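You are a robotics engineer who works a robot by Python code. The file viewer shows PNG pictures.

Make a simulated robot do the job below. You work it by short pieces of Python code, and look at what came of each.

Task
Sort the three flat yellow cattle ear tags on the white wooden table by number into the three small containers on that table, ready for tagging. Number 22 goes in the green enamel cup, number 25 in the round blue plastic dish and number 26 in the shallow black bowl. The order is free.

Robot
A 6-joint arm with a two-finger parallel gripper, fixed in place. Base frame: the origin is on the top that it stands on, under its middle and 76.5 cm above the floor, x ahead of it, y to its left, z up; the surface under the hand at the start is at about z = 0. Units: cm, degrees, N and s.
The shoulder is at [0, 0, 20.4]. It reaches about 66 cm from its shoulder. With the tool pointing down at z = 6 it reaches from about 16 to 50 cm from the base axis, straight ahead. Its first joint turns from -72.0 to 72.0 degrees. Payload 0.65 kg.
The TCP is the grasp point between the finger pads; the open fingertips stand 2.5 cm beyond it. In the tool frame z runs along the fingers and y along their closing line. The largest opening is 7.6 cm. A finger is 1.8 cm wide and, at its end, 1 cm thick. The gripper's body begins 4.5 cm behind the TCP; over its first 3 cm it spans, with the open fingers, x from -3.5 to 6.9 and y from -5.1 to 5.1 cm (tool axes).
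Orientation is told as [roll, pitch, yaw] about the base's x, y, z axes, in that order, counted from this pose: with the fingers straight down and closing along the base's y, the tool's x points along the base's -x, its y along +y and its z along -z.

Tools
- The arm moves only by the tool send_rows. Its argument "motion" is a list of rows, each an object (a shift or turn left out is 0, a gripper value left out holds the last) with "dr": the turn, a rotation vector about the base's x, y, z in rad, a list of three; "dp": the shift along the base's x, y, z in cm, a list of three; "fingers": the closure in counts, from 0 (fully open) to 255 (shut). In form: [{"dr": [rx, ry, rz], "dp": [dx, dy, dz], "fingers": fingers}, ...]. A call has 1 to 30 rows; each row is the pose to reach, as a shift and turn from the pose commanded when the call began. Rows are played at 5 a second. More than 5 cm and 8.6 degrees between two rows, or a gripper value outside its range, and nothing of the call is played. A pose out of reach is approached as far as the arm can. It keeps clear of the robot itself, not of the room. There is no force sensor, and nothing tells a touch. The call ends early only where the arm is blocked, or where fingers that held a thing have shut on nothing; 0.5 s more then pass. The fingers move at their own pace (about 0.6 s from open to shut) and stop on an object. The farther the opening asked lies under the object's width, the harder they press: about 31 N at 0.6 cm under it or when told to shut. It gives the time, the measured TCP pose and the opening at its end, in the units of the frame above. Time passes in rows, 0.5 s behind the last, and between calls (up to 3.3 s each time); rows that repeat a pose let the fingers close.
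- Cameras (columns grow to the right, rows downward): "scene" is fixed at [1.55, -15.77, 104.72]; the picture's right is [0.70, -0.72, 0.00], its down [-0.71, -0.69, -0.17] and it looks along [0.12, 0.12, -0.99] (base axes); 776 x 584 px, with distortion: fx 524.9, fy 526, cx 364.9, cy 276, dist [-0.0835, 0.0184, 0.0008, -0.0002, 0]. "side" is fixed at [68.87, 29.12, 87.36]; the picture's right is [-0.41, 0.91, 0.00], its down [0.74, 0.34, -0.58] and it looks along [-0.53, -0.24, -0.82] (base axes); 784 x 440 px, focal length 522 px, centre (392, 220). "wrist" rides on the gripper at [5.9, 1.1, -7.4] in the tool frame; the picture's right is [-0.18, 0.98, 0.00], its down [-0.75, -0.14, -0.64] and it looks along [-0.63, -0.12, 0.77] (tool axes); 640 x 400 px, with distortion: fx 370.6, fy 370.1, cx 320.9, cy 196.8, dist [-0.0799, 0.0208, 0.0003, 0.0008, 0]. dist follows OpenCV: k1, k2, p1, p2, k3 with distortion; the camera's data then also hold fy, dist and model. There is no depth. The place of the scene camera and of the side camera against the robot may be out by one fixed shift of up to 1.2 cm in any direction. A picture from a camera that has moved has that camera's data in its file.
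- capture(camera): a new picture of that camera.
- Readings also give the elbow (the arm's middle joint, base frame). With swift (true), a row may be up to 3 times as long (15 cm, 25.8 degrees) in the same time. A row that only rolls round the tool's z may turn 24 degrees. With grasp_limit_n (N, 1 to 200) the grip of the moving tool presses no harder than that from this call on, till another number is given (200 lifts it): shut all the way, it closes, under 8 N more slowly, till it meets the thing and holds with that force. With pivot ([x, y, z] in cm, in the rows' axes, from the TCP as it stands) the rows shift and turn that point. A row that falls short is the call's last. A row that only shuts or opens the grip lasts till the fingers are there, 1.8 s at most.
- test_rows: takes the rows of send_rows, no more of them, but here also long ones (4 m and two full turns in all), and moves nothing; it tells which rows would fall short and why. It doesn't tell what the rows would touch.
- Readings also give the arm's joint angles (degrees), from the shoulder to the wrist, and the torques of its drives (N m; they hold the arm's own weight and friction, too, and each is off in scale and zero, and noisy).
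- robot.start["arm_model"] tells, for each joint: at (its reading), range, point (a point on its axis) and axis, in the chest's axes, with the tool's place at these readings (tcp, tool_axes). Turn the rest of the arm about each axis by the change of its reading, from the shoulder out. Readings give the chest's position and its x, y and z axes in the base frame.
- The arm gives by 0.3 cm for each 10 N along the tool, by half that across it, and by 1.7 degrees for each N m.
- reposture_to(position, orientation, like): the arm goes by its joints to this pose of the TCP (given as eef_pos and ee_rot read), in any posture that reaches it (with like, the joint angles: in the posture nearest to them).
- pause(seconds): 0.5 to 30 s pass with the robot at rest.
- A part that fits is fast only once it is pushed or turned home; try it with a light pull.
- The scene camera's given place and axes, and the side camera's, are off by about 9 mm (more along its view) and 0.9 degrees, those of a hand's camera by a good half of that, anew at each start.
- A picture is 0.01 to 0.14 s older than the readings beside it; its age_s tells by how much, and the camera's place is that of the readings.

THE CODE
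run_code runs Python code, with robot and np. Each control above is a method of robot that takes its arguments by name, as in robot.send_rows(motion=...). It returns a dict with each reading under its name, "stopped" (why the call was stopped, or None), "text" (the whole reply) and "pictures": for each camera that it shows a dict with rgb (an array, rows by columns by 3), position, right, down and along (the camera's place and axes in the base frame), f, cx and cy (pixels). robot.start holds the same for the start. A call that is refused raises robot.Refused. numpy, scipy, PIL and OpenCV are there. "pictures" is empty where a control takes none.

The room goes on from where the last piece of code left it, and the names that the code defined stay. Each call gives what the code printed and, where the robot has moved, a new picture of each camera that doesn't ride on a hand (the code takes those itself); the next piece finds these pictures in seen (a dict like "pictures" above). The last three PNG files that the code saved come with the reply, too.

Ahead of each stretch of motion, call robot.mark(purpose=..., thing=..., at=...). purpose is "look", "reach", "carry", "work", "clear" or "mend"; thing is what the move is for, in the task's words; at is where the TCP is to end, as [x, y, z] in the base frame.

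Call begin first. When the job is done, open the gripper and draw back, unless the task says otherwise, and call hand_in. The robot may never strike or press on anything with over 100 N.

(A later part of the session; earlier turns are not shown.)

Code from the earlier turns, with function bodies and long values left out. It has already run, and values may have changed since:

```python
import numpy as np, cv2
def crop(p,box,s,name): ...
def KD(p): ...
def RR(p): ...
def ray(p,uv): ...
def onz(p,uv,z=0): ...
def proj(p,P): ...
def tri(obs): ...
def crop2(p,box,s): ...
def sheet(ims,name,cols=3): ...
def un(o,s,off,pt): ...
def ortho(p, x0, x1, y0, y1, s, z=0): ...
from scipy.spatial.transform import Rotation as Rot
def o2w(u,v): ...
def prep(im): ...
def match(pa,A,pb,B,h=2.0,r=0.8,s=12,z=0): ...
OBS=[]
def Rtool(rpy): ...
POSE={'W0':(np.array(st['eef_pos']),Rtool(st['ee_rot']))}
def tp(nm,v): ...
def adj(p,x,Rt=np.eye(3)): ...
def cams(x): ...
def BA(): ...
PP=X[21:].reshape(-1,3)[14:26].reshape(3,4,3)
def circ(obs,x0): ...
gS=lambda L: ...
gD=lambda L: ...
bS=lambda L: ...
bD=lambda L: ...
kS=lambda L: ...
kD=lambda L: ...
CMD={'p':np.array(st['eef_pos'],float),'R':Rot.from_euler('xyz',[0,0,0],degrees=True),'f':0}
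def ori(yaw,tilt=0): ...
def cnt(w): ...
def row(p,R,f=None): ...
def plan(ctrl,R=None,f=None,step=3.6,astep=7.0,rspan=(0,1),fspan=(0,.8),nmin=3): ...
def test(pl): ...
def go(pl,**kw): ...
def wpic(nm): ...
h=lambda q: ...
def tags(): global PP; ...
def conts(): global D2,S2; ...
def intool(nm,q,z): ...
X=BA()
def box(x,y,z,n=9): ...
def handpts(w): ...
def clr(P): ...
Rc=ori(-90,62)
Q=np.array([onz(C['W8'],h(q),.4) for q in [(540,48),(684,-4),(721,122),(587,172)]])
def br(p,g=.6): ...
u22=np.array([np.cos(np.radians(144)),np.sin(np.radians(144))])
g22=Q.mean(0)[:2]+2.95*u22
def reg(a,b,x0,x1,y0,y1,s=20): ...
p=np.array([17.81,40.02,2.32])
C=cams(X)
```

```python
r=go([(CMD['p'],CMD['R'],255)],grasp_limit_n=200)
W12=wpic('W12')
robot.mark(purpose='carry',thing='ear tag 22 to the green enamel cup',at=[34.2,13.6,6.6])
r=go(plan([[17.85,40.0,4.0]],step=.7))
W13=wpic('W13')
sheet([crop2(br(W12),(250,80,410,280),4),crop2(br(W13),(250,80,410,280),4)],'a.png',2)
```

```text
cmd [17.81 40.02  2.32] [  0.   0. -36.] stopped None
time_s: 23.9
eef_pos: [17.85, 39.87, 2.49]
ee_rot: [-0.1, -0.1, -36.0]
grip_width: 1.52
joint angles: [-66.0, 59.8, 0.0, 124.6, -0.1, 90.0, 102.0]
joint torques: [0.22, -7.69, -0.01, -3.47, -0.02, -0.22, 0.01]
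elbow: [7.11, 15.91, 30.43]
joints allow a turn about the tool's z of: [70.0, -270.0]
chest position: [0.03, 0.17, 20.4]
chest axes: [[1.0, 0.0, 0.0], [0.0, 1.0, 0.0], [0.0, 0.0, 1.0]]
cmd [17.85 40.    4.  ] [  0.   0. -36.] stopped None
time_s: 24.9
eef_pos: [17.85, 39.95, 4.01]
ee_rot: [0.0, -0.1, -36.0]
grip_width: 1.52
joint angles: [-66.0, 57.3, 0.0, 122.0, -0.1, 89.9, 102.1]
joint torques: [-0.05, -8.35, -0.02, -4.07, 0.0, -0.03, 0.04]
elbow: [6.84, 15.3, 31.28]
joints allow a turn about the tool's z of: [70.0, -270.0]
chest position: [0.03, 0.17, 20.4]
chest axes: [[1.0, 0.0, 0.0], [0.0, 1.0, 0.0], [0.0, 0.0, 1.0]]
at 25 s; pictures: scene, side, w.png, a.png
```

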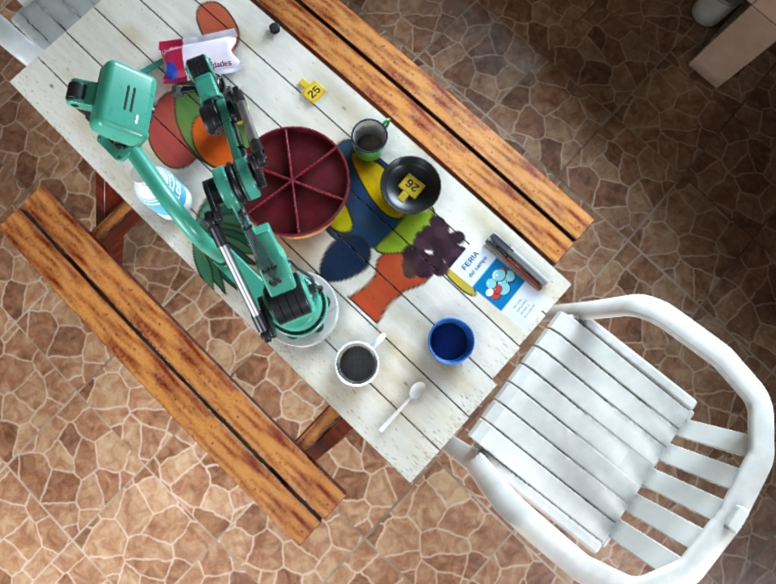

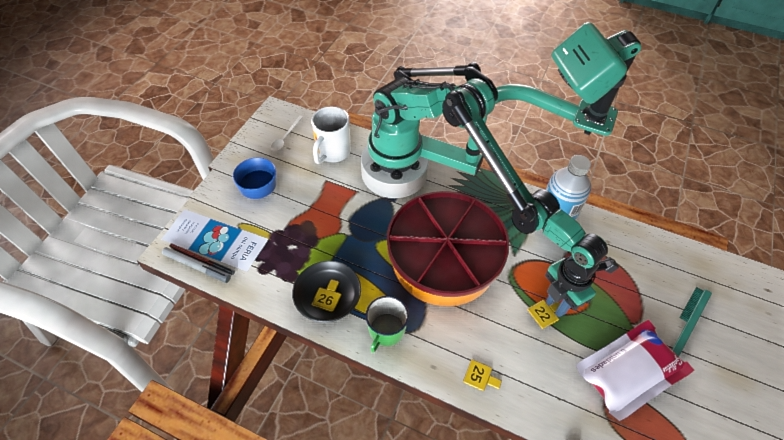

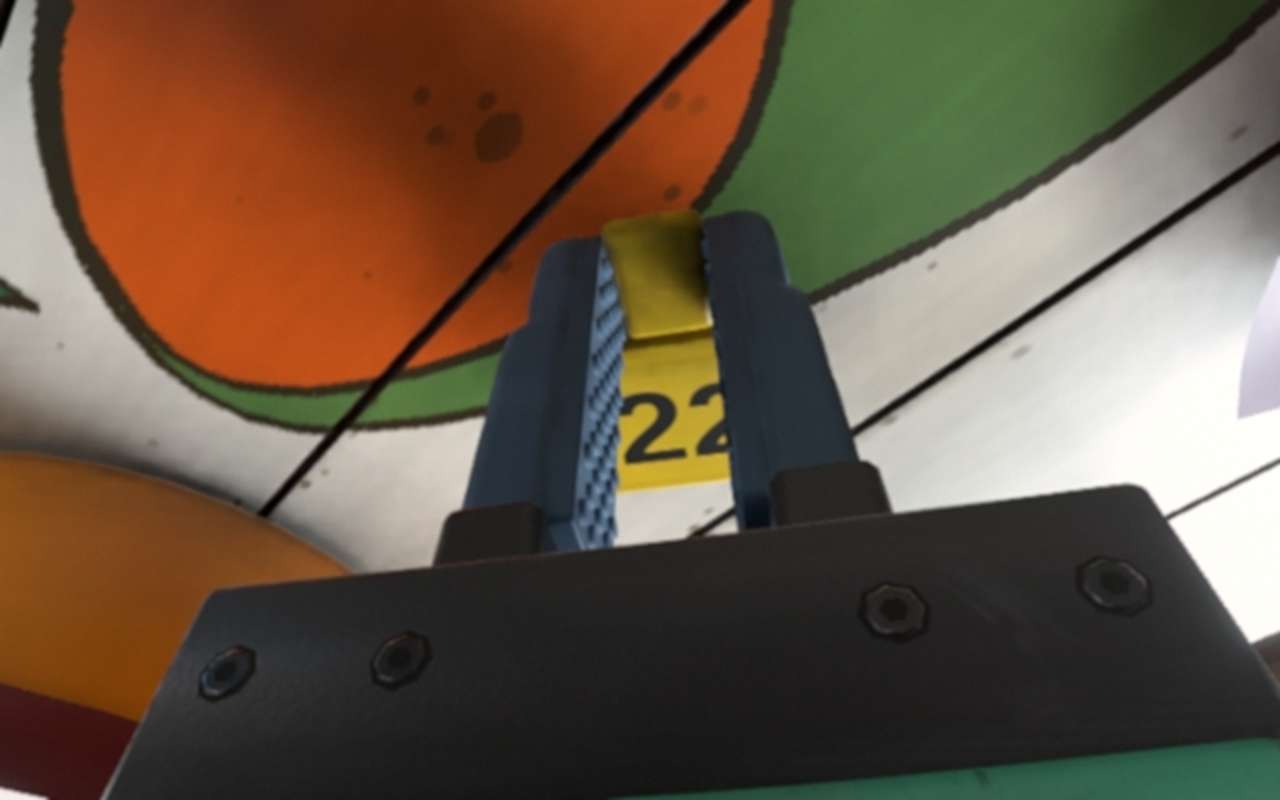

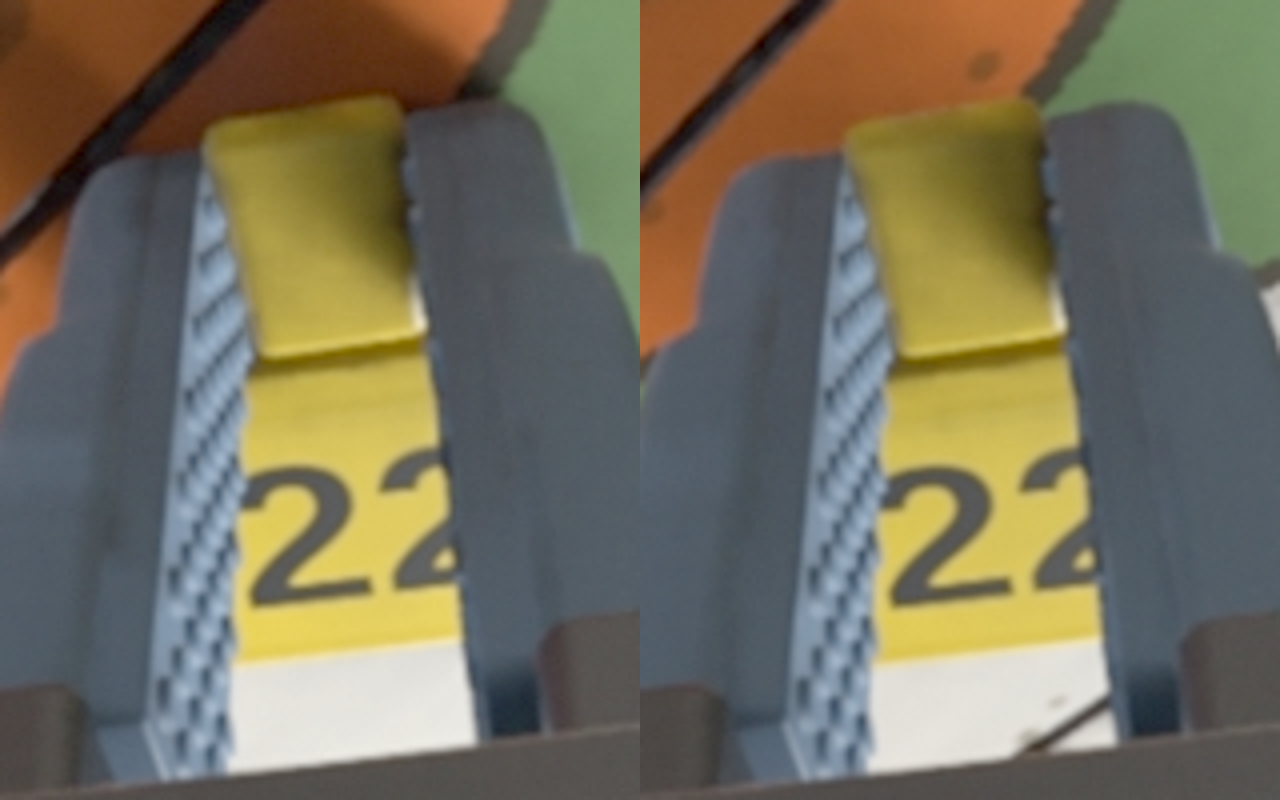

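```python
_go=go
def go(pl,**kw):
    r=_go(pl,**kw)
    if r['stopped']:
        CMD['p']=np.array(r['eef_pos'],float);CMD['R']=Rot.from_euler('xyz',r['ee_rot'],degrees=True)
    return r
pl=plan([[19,39.5,12],[30,37,14],[35,23,17],[34.2,13.5,17],[34.2,13.5,13]],Rc,step=2.4,astep=5.0,rspan=(.08,.97))
print(len(pl)); print(np.array([np.r_[q[0],q[1].as_euler('xyz',degrees=True)] for q in pl]).round(1)[::2])
t=robot.test_rows(motion=[row(*q) for q in pl+[([34.2,13.6,6.5],Rc,None)]])['text']; print(t)
if 'every row is in reach' in t:
    r=go(pl)
    W14=wpic('W14'); print(POSE['W14'][0])
```

```text
23
[[ 17.9  40.    4.4   0.    0.  -36. ]
 [ 18.6  39.7   6.3   0.4   0.9 -36.7]
 [ 20.5  38.9   8.9   2.3   4.9 -40. ]
 [ 23.3  37.1  11.2   4.7  11.3 -44.8]
 [ 26.2  34.5  12.8   6.9  18.8 -50.2]
 [ 28.7  31.3  14.1   8.4  26.6 -55.5]
 [ 30.7  27.8  14.9   9.1  34.4 -61.1]
 [ 32.4  24.   15.5   8.9  42.2 -67.2]
 [ 33.5  19.9  15.8   7.4  50.  -74.2]
 [ 34.1  16.2  15.4   4.4  56.7 -81.9]
 [ 34.2  13.9  14.1   1.1  61.  -88.2]
 [ 34.2  13.5  13.   -0.   62.  -90. ]]
every row is in reach
cmd [34.2 13.5 13. ] [ -0.  62. -90.] stopped None
time_s: 30.0
eef_pos: [34.27, 13.44, 13.12]
ee_rot: [-0.1, 61.9, -90.1]
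grip_width: 1.52
joint angles: [2.1, 36.3, 0.0, 141.6, 61.9, 91.9, 89.1]
joint torques: [0.16, -6.57, -0.01, -3.43, 0.45, 0.07, -0.01]
elbow: [11.84, -0.48, 36.74]
joints allow a turn about the tool's z of: [80.0, -260.0]
chest position: [0.03, 0.17, 20.4]
chest axes: [[1.0, 0.0, 0.0], [0.0, 1.0, 0.0], [0.0, 0.0, 1.0]]
[34.39225256 13.38913051 13.04777649]
at 30 s; pictures: scene, side, w.png
```

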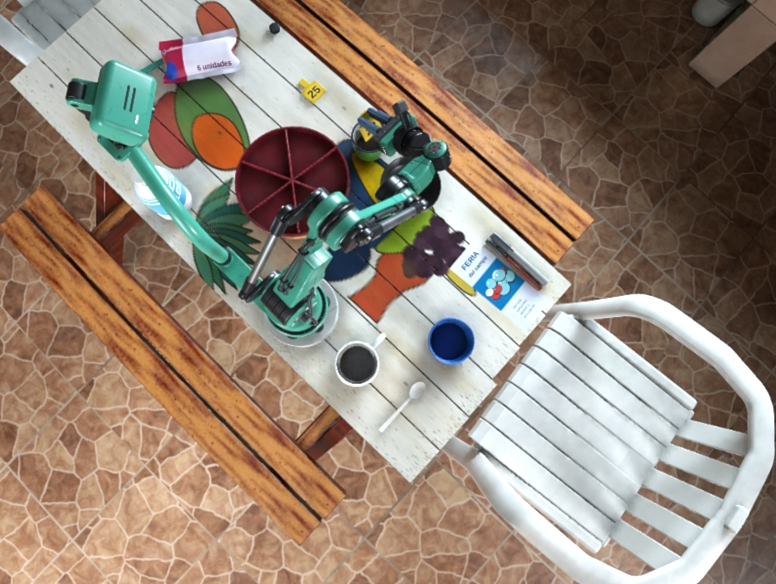

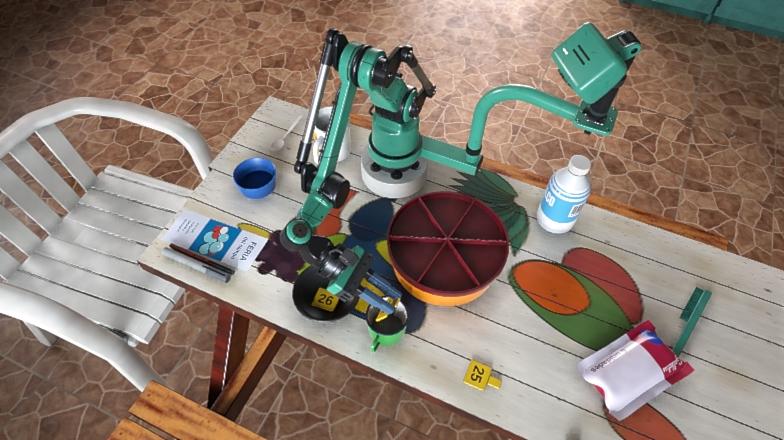

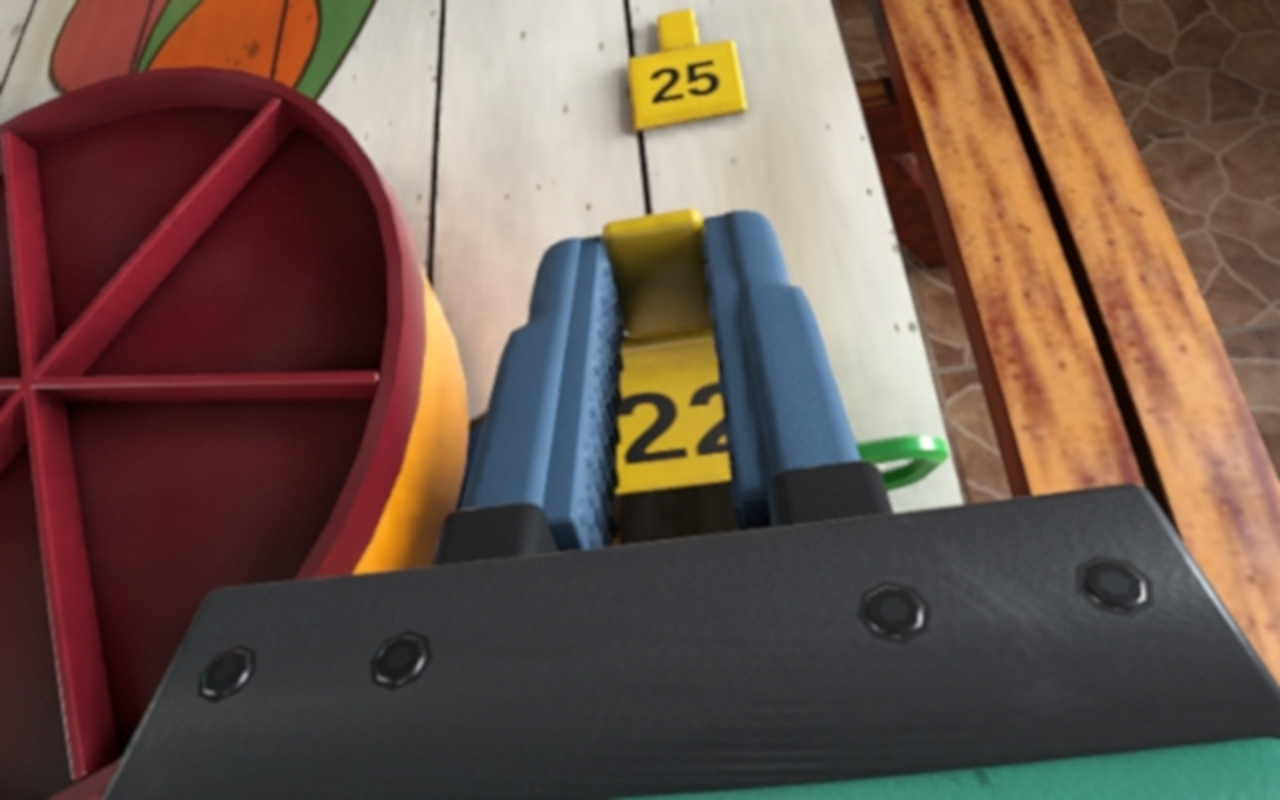

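```python
C=cams(X)
w25=[(628,58),(736,40),(748,108),(634,128)]
print(np.array([onz(C['W14'],h(q),.4) for q in w25]).mean(0), PP[1].mean(0))
for k,q in enumerate(w25): OBS[18+k][0].append(('W14',h(q)))
OBS[6][0].append(('W14',h((253,49))))
OBS.append(([('S',np.array(un((200,50),4,(0,0),(368,520)))),('D',np.array(un((280,230),4,(0,0),(670,35)))),('W14',h((27,384))),('W8',h((145,653)))],None))
X=BA();C=cams(X);tags();G,B,Kb=conts()
from PIL import ImageDraw
def overlay(nm,w,cams_,cen,circs,tagx=(-4.85,-1.2,1.0)):
    ims=[]
    for cam,rgb,hw,s in cams_:
        p=dict(cam);p['rgb']=rgb; c=proj(p,cen)[0].astype(int); b=(c[0]-hw,c[1]-hw,c[0]+hw,c[1]+hw)
        im=crop2(p,b,s); d=ImageDraw.Draw(im)
        def line(P,col): d.line([tuple((q-b[:2]+.5)*s-.5) for q in proj(p,P)],fill=col,width=1)
        a=np.linspace(0,2*np.pi,40)
        for g in circs: line(np.c_[g[0]+g[3]*np.cos(a),g[1]+g[3]*np.sin(a),0*a+g[2]],'red')
        for sy in(-1,1):
            line([tp(nm,v) for v in [(.85,sy*w/2,-2.5),(.85,sy*w/2,2.5),(.85,sy*(w/2+1),2.5),(.85,sy*(w/2+1),1)]],'cyan')
        line([tp(nm,v) for v in [(tagx[1],-2.15,2.1),(tagx[0],-2.15,2.1),(tagx[0],2.15,2.1),(tagx[1],2.15,2.1),(tagx[1],.75,2.1),(tagx[2],.75,2.1),(tagx[2],-.75,2.1),(tagx[1],-.75,2.1),(tagx[1],-2.15,2.1)]],'magenta')
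        ims.append(im)
    sheet(ims,'a.png',2)
overlay('W14',1.52,[(C['S'],seen['scene']['rgb'],36,10),(C['D'],seen['side']['rgb'],36,10)],[34.2,14,8],[G])
```

```text
[35.28708403 31.02929284  0.4       ] [35.17293993 31.34385467  0.29394656]
rms 0.67 max 2.88
[[-0.38  0.39 -0.63 -0.42  0.08 -0.81]
 [ 0.05  0.41 -0.48  0.7   0.42 -0.05]
 [ 0.17 -0.24 -0.62  0.09  0.65 -0.1 ]] [ 7.2   4.57 -0.03]
[0.21 0.3  0.3  0.27] [21.29 37.58  0.27] 3.58 4.24 145.1 144.7
[0.16 0.25 0.28 0.17] [35.17 31.32  0.21] 3.7 4.21 89.7 88.3
[0.15 0.33 0.25 0.21] [39.69 24.16  0.23] 3.6 4.24 -160.9 199.9
green [34.17 14.09  5.98  3.28] blue [ 15.49 -25.01   3.57   4.48] black [33.08  1.55  3.28  6.1 ]
at 30 s; pictures: a.png
```

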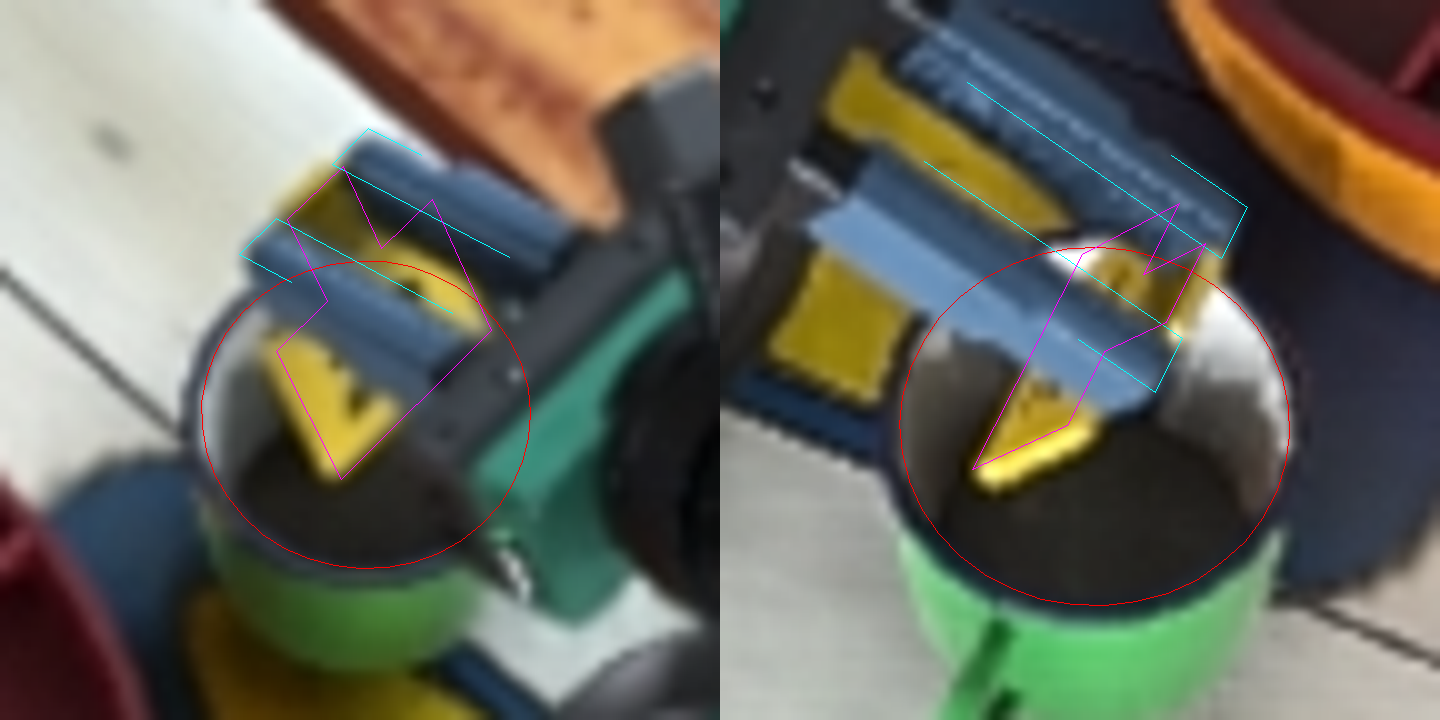

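```python
r=go(plan([[34.12,13.62,10.5],[34.12,13.62,6.4]],step=1.4))
W15=wpic('W15'); print(POSE['W15'][0])
s_=robot.capture(camera='scene')['pictures']['scene'];d_=robot.capture(camera='side')['pictures']['side']
overlay('W15',1.52,[(C['S'],s_['rgb'],36,10),(C['D'],d_['rgb'],36,10),(C['W15'],W15['rgb'],120,3)],[34.2,14,6],[G])
```

```text
cmd [34.12 13.62  6.4 ] [ -0.  62. -90.] stopped None
time_s: 31.4
eef_pos: [34.02, 13.52, 6.41]
ee_rot: [-0.1, 61.9, -90.1]
grip_width: 1.52
joint angles: [1.8, 52.7, 0.0, 155.9, 61.9, 91.6, 89.2]
joint torques: [0.42, -6.1, 0.0, -2.81, 0.45, 0.03, 0.0]
elbow: [15.84, -0.76, 32.17]
joints allow a turn about the tool's z of: [80.0, -260.0]
chest position: [0.03, 0.17, 20.4]
chest axes: [[1.0, 0.0, 0.0], [0.0, 1.0, 0.0], [0.0, 0.0, 1.0]]
[34.20401762 13.79921611  6.39069856]
Traceback (most recent call last):
  File "code27", line 5, in <module>
    overlay('W15',1.52,[(C['S'],s_['rgb'],36,10),(C['D'],d_['rgb'],36,10),(C['W15'],W15['rgb'],120,3)],[34.2,14,6],[G])
                                                                           ~^^^^^^^
KeyError: 'W15'
at 31 s; pictures: scene, side, w.png
```

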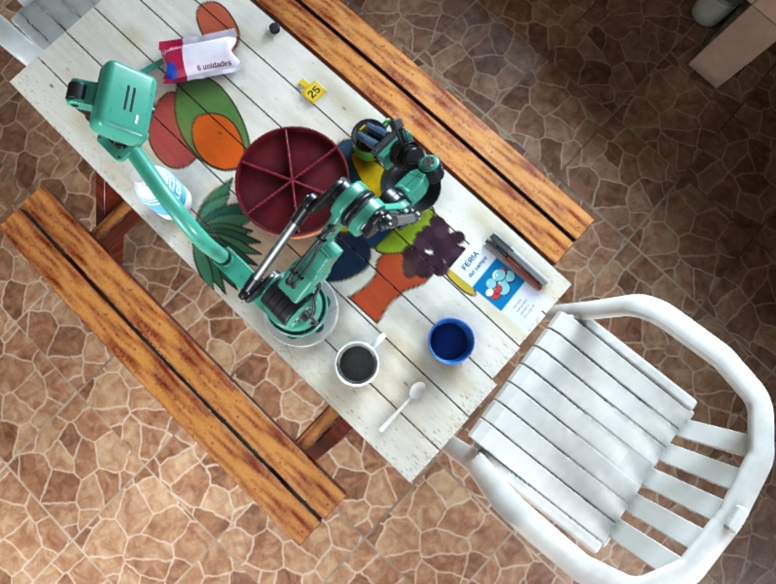

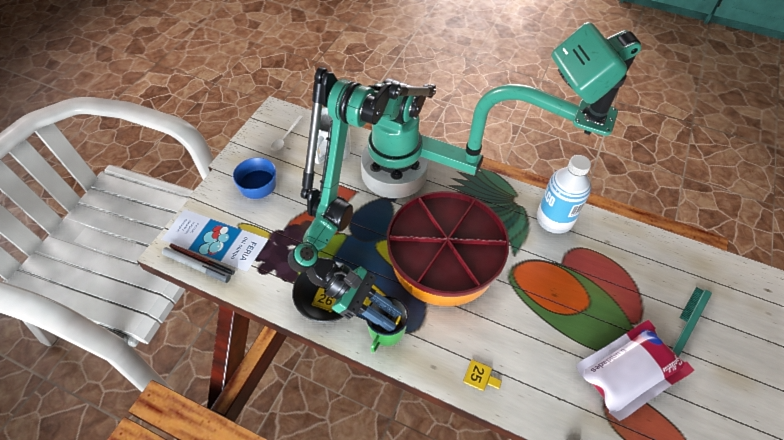

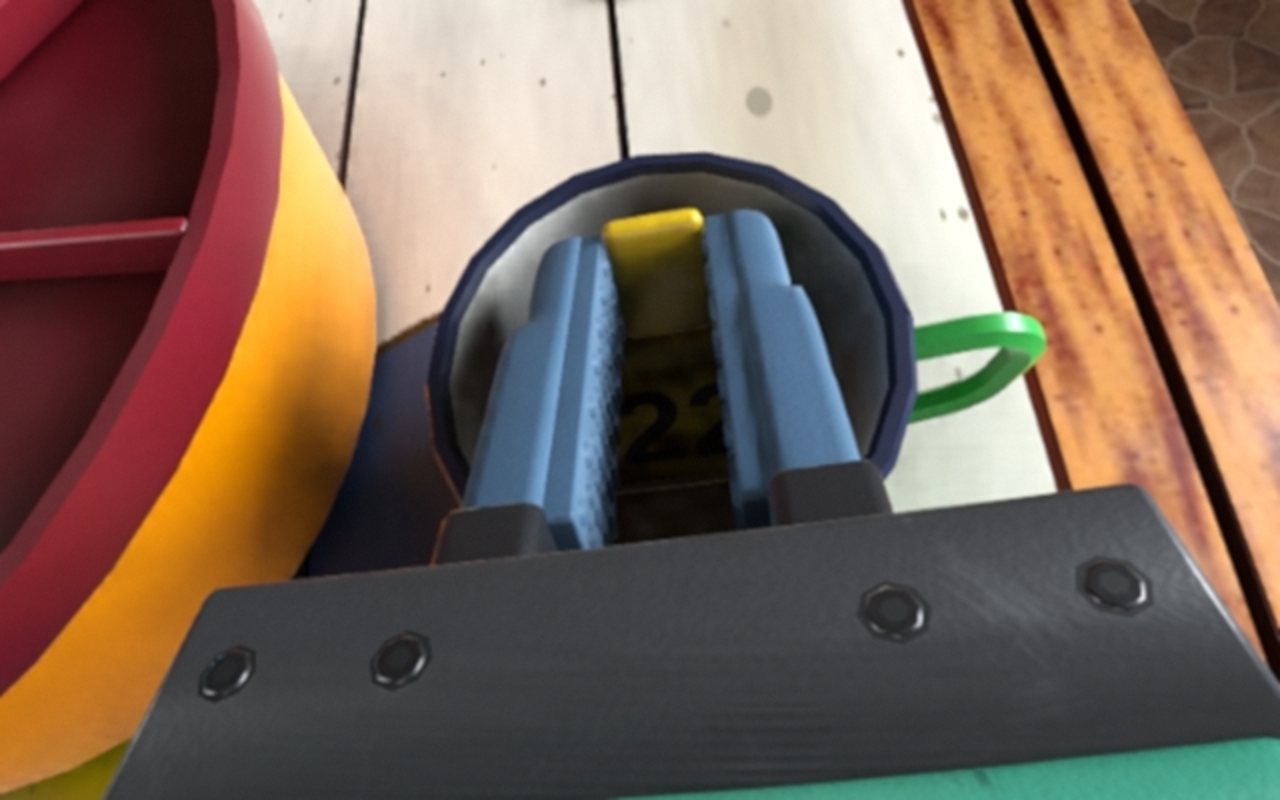

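```python
robot.mark(purpose='clear',thing='ear tag 22',at=[34.12,13.62,6.4])
r=go([(CMD['p'],CMD['R'],cnt(2.05))])
W16=wpic('W16'); crop2(br(W16,.5),(180,40,500,300),3).save('a.png')
pl=plan([[34.1,13.0,14],[34.2,14,14],[35.2,31.6,16],[35.2,31.6,5.5]],ori(-90.7),cnt(5.7),step=3.2,astep=7.5,rspan=(.2,.95),fspan=(.4,.8))
print(len(pl)); print(np.array([np.r_[q[0],q[1].as_euler('xyz',degrees=True),q[2]] for q in pl]).round(1)); test(pl)
```

```text
cmd [34.12 13.62  6.4 ] [ -0.  62. -90.] stopped None
time_s: 32.2
eef_pos: [34.04, 13.51, 6.41]
ee_rot: [-0.1, 61.8, -90.1]
grip_width: 2.06
joint angles: [1.8, 52.7, 0.0, 155.8, 61.8, 91.6, 89.2]
joint torques: [0.16, -6.58, 0.01, -2.52, 0.53, -0.01, 0.01]
elbow: [15.84, -0.76, 32.17]
joints allow a turn about the tool's z of: [80.0, -260.0]
chest position: [0.03, 0.17, 20.4]
chest axes: [[1.0, 0.0, 0.0], [0.0, 1.0, 0.0], [0.0, 0.0, 1.0]]
14
[[ 34.1  13.6   7.   -0.   62.  -90.  186. ]
 [ 34.1  13.5   8.4  -0.   62.  -90.  186. ]
 [ 34.1  13.7  10.4  -0.   61.8 -90.  186. ]
 [ 34.2  15.   12.3  -0.   58.9 -90.1 186. ]
 [ 34.4  17.3  13.2  -0.1  53.3 -90.2 186. ]
 [ 34.5  19.7  13.5  -0.1  46.1 -90.2 177. ]
 [ 34.7  22.1  13.4  -0.1  38.7 -90.3 156. ]
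 [ 34.8  24.5  13.   -0.1  31.3 -90.4 134. ]
 [ 34.9  26.8  12.2  -0.1  23.9 -90.5 112. ]
 [ 35.   28.9  10.9  -0.1  16.5 -90.5  90. ]
 [ 35.1  30.5   9.2  -0.    9.3 -90.6  68. ]
 [ 35.2  31.3   7.4  -0.    3.5 -90.7  64. ]
 [ 35.2  31.6   6.1  -0.    0.3 -90.7  64. ]
 [ 35.2  31.6   5.5  -0.   -0.  -90.7  64. ]]
every row is in reach
at 32 s; pictures: scene, side, w.png, a.png
```

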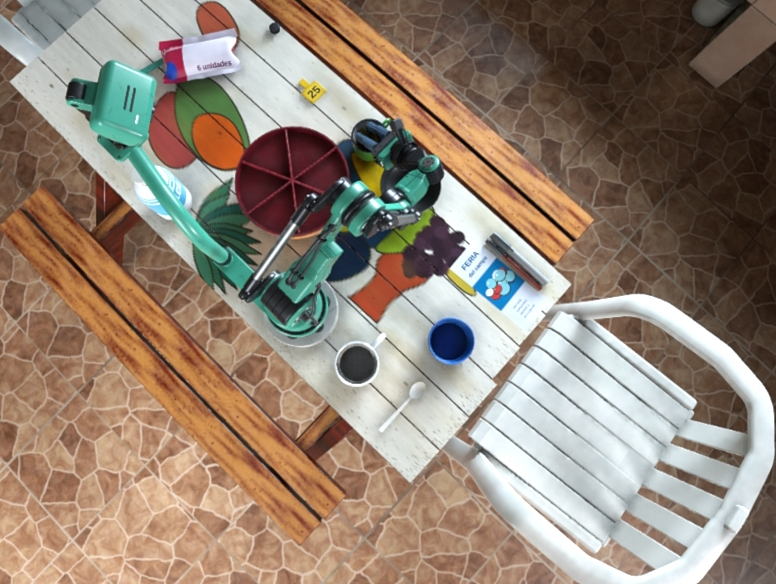

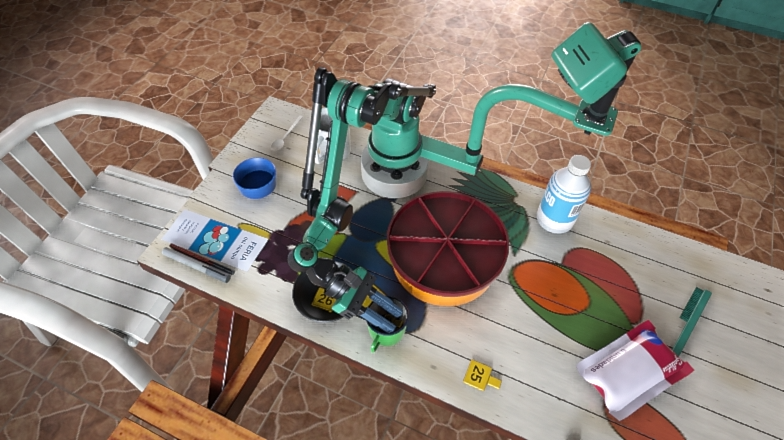

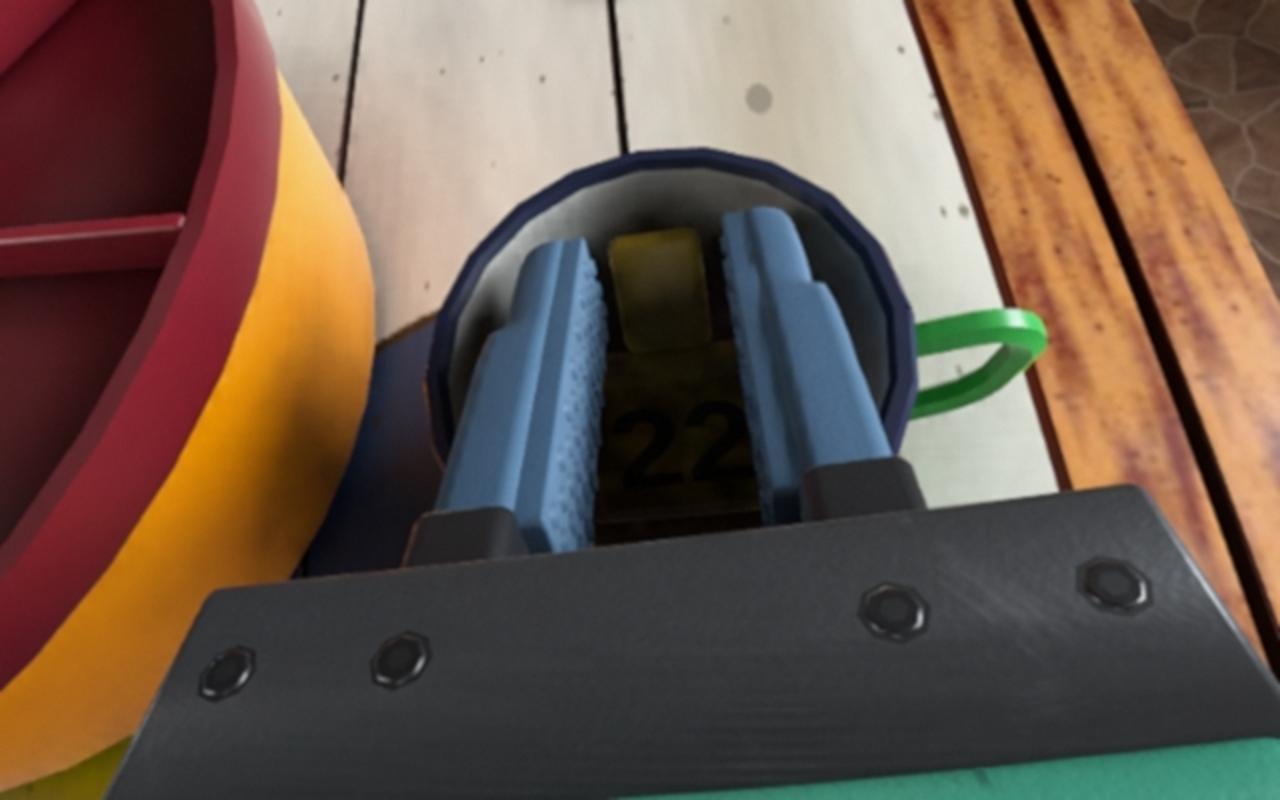

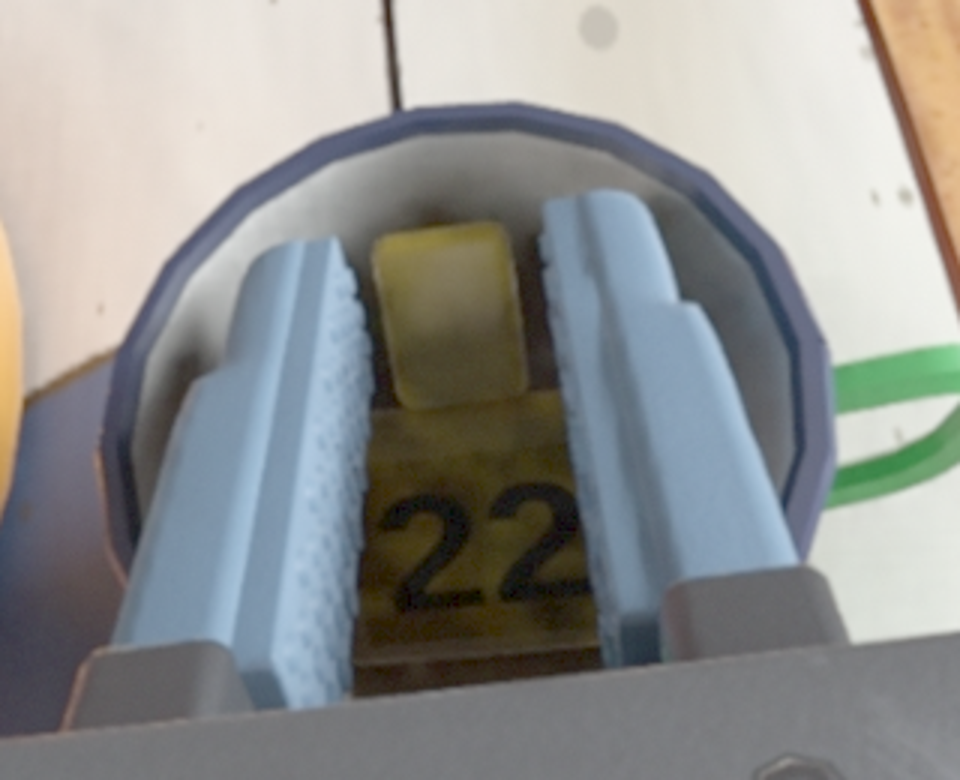

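```python
robot.mark(purpose='reach',thing='ear tag 25',at=[35.2,31.6,2.5])
r=go(pl)
W17=wpic('W17'); print(POSE['W17'][0])
```

```text
cmd [35.2 31.6  5.5] [ -0.   -0.  -90.7] stopped None
time_s: 35.4
eef_pos: [35.3, 31.46, 5.58]
ee_rot: [0.1, 0.3, -90.9]
grip_width: 5.55
joint angles: [-41.8, 66.2, 0.0, 108.5, 0.1, 89.8, 132.7]
joint torques: [0.54, -9.27, 0.03, -4.25, 0.07, -0.1, -0.03]
elbow: [13.69, 12.25, 28.48]
joints allow a turn about the tool's z of: [40.0, -300.0]
chest position: [0.03, 0.17, 20.4]
chest axes: [[1.0, 0.0, 0.0], [0.0, 1.0, 0.0], [0.0, 0.0, 1.0]]
[35.38358136 31.68609258  5.62363473]
at 35 s; pictures: scene, side, w.png
```

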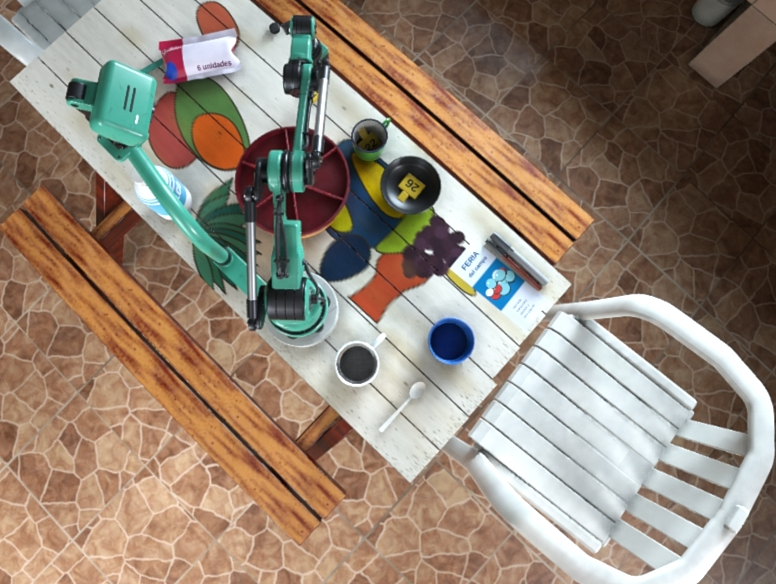

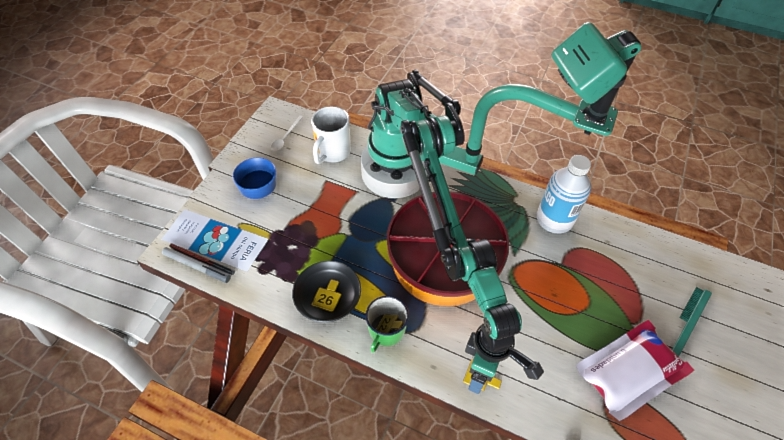

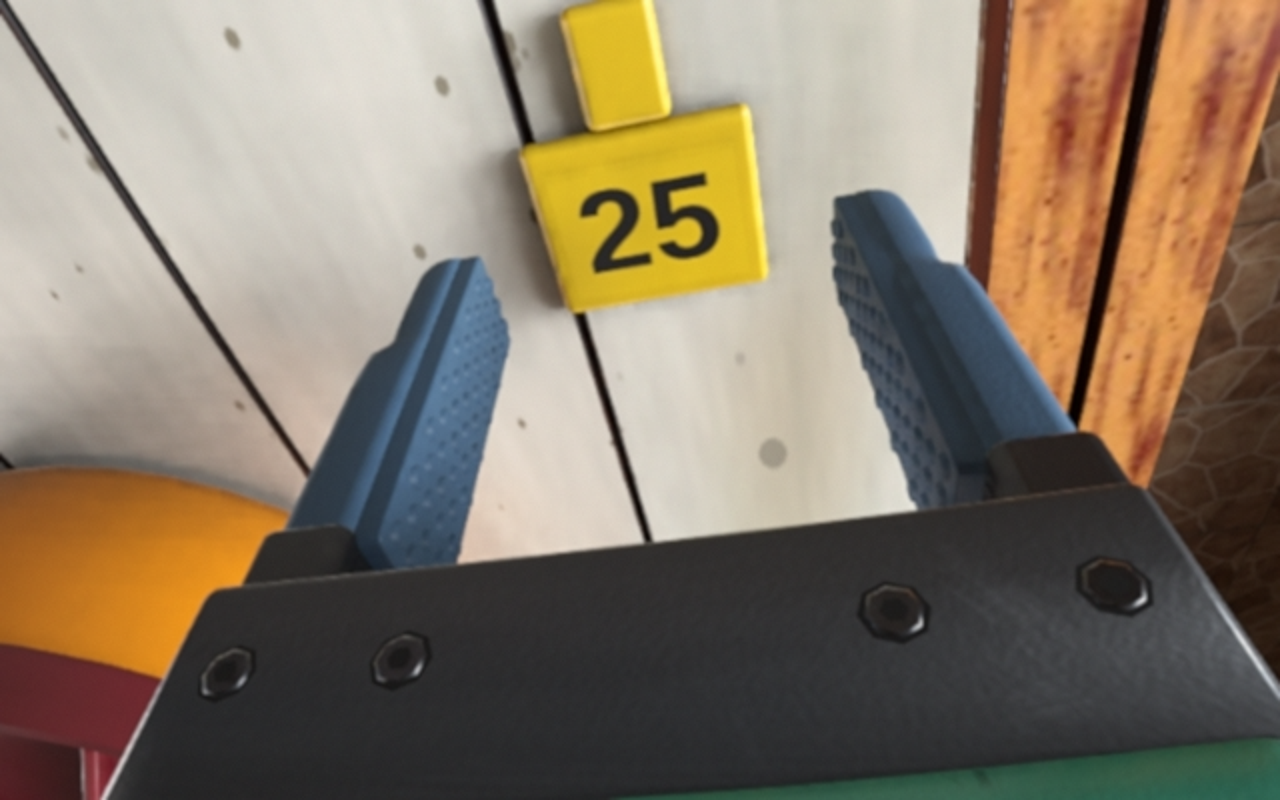

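```python
C=cams(X)
T=np.array([intool('W17',q,.4) for q in [(520,150),(747,104),(769,278),(571,314)]]); print(T,T.mean(0))
up=(T[0]+T[1]-T[2]-T[3]); rt=T[1]+T[2]-T[0]-T[3]
ang=np.degrees(np.arctan2(up[1],up[0])+np.arctan2(-rt[0],rt[1]))/2; print(ang)
d=POSE['W17'][1]@np.r_[T.mean(0)+[.6,0],0]; print(d)
assert np.linalg.norm(d)<1 and abs(ang)<4
p=CMD['p']+d+[.05,0,0]; p[2]=2.45
Rg=ori(-90.8-ang)
robot.mark(purpose='reach',thing='ear tag 25',at=[float(v) for v in p])
r=go(plan([[p[0],p[1],4.3],p],Rg,step=1.3)+[(p,Rg,CMD['f']),(p,Rg,255)])
W18=wpic('W18'); print(POSE['W18'][0])
```

```text
[[ 1.44 -2.35]
 [ 1.52  1.84]
 [-2.11  1.93]
 [-2.23 -2.28]] [-0.345 -0.215]
-1.309762202814393
[-0.21077962  0.25849597  0.00133567]
cmd [35.04 31.86  2.45] [  0.    0.  -89.5] stopped None
time_s: 37.5
eef_pos: [35.0, 31.85, 2.45]
ee_rot: [0.0, 0.0, -89.7]
grip_width: 4.29
joint angles: [-42.2, 71.0, 0.0, 113.0, 0.0, 90.0, 132.0]
joint torques: [0.2, -8.75, -0.08, -4.21, 0.02, -0.01, 0.01]
elbow: [14.15, 12.62, 26.74]
joints allow a turn about the tool's z of: [40.0, -300.0]
chest position: [0.03, 0.17, 20.4]
chest axes: [[1.0, 0.0, 0.0], [0.0, 1.0, 0.0], [0.0, 0.0, 1.0]]
[35.0921777  31.88406645  2.55633861]
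at 38 s; pictures: scene, side, w.png
```

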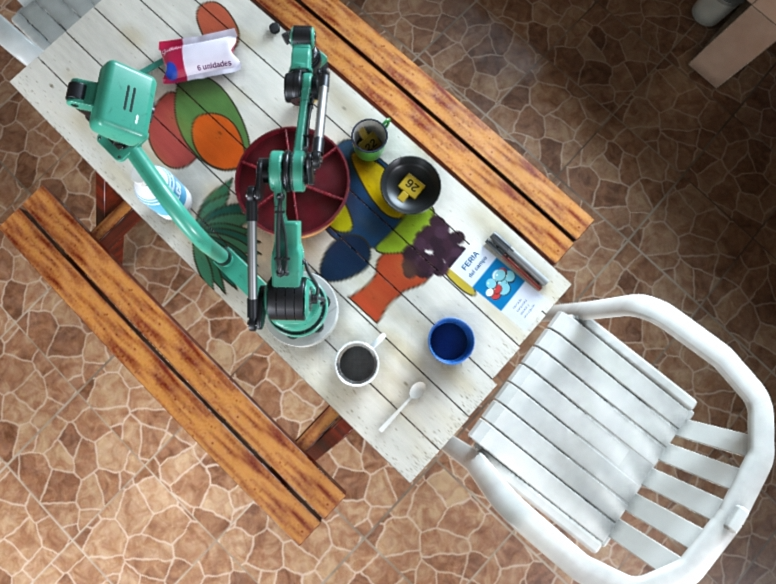

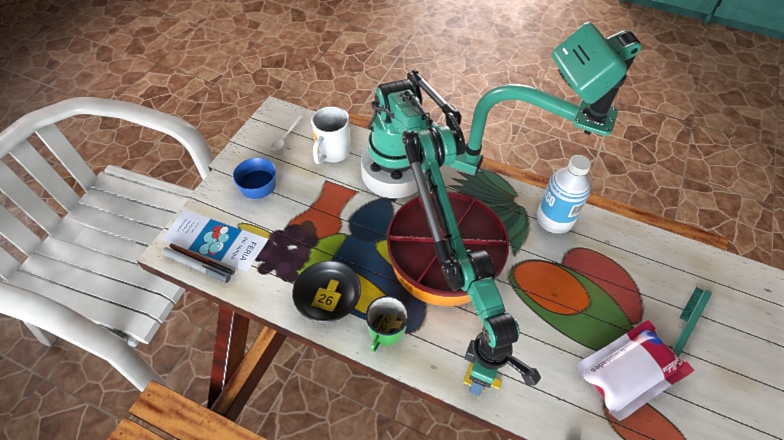

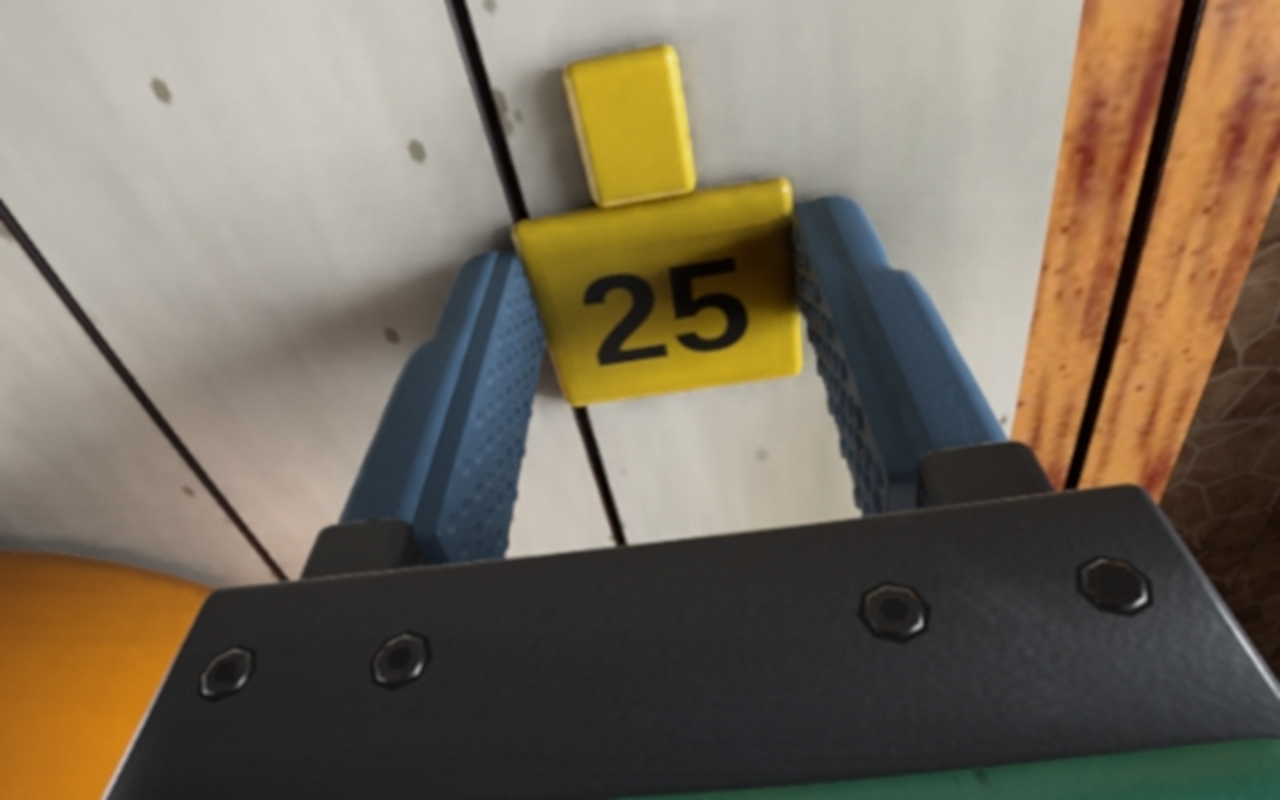

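```python
pl=plan([[35.2,32,17],[35,26,15],[28,-10,14],[15.5,-25.1,16],[15.5,-25.1,7.5]],ori(-90),step=3.6)
print(len(pl)); print(np.array([q[0] for q in pl]).round(1))
assert all(q[0][2]>12 for q in pl if 8<q[0][1]<24)
t=robot.test_rows(motion=[row(*q) for q in pl])['text']; print(t)
if 'every row is in reach' in t:
    robot.mark(purpose='carry',thing='ear tag 25 to the round blue plastic dish',at=[15.5,-25.1,3.2])
    r=go(pl)
    W19=wpic('W19'); print(POSE['W19'][0])
```

```text
25
[[ 35.   31.9   3.1]
 [ 35.1  31.8   4.3]
 [ 35.1  31.6   6.2]
 [ 35.   31.    8.6]
 [ 34.8  29.2  10.9]
 [ 34.3  26.5  12.5]
 [ 33.6  23.2  13.4]
 [ 32.9  19.8  13.9]
 [ 32.   16.4  14.2]
 [ 31.1  13.   14.4]
 [ 30.2   9.6  14.5]
 [ 29.2   6.2  14.5]
 [ 28.1   2.9  14.5]
 [ 27.   -0.5  14.4]
 [ 25.8  -3.8  14.3]
 [ 24.5  -7.1  14.2]
 [ 23.2 -10.4  14. ]
 [ 21.8 -13.6  13.6]
 [ 20.4 -16.7  13.2]
 [ 18.9 -19.5  12.6]
 [ 17.6 -21.9  11.8]
 [ 16.5 -23.7  10.7]
 [ 15.8 -24.8   9.3]
 [ 15.5 -25.1   8.1]
 [ 15.5 -25.1   7.5]]
every row is in reach
cmd [ 15.5 -25.1   7.5] [  0.   0. -90.] stopped None
time_s: 42.9
eef_pos: [15.54, -25.14, 7.46]
ee_rot: [0.0, 0.1, -90.2]
grip_width: 4.29
joint angles: [58.3, 19.0, 0.0, 139.5, 0.0, 90.0, 31.9]
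joint torques: [0.54, -4.48, 0.0, -3.25, 0.03, 0.0, -0.02]
elbow: [3.45, -5.61, 39.14]
joints allow a turn about the tool's z of: [140.0, -200.0]
chest position: [0.03, 0.17, 20.4]
chest axes: [[1.0, 0.0, 0.0], [0.0, 1.0, 0.0], [0.0, 0.0, 1.0]]
[ 15.65215446 -25.05982346   7.55014797]
at 43 s; pictures: scene, side, w.png
```

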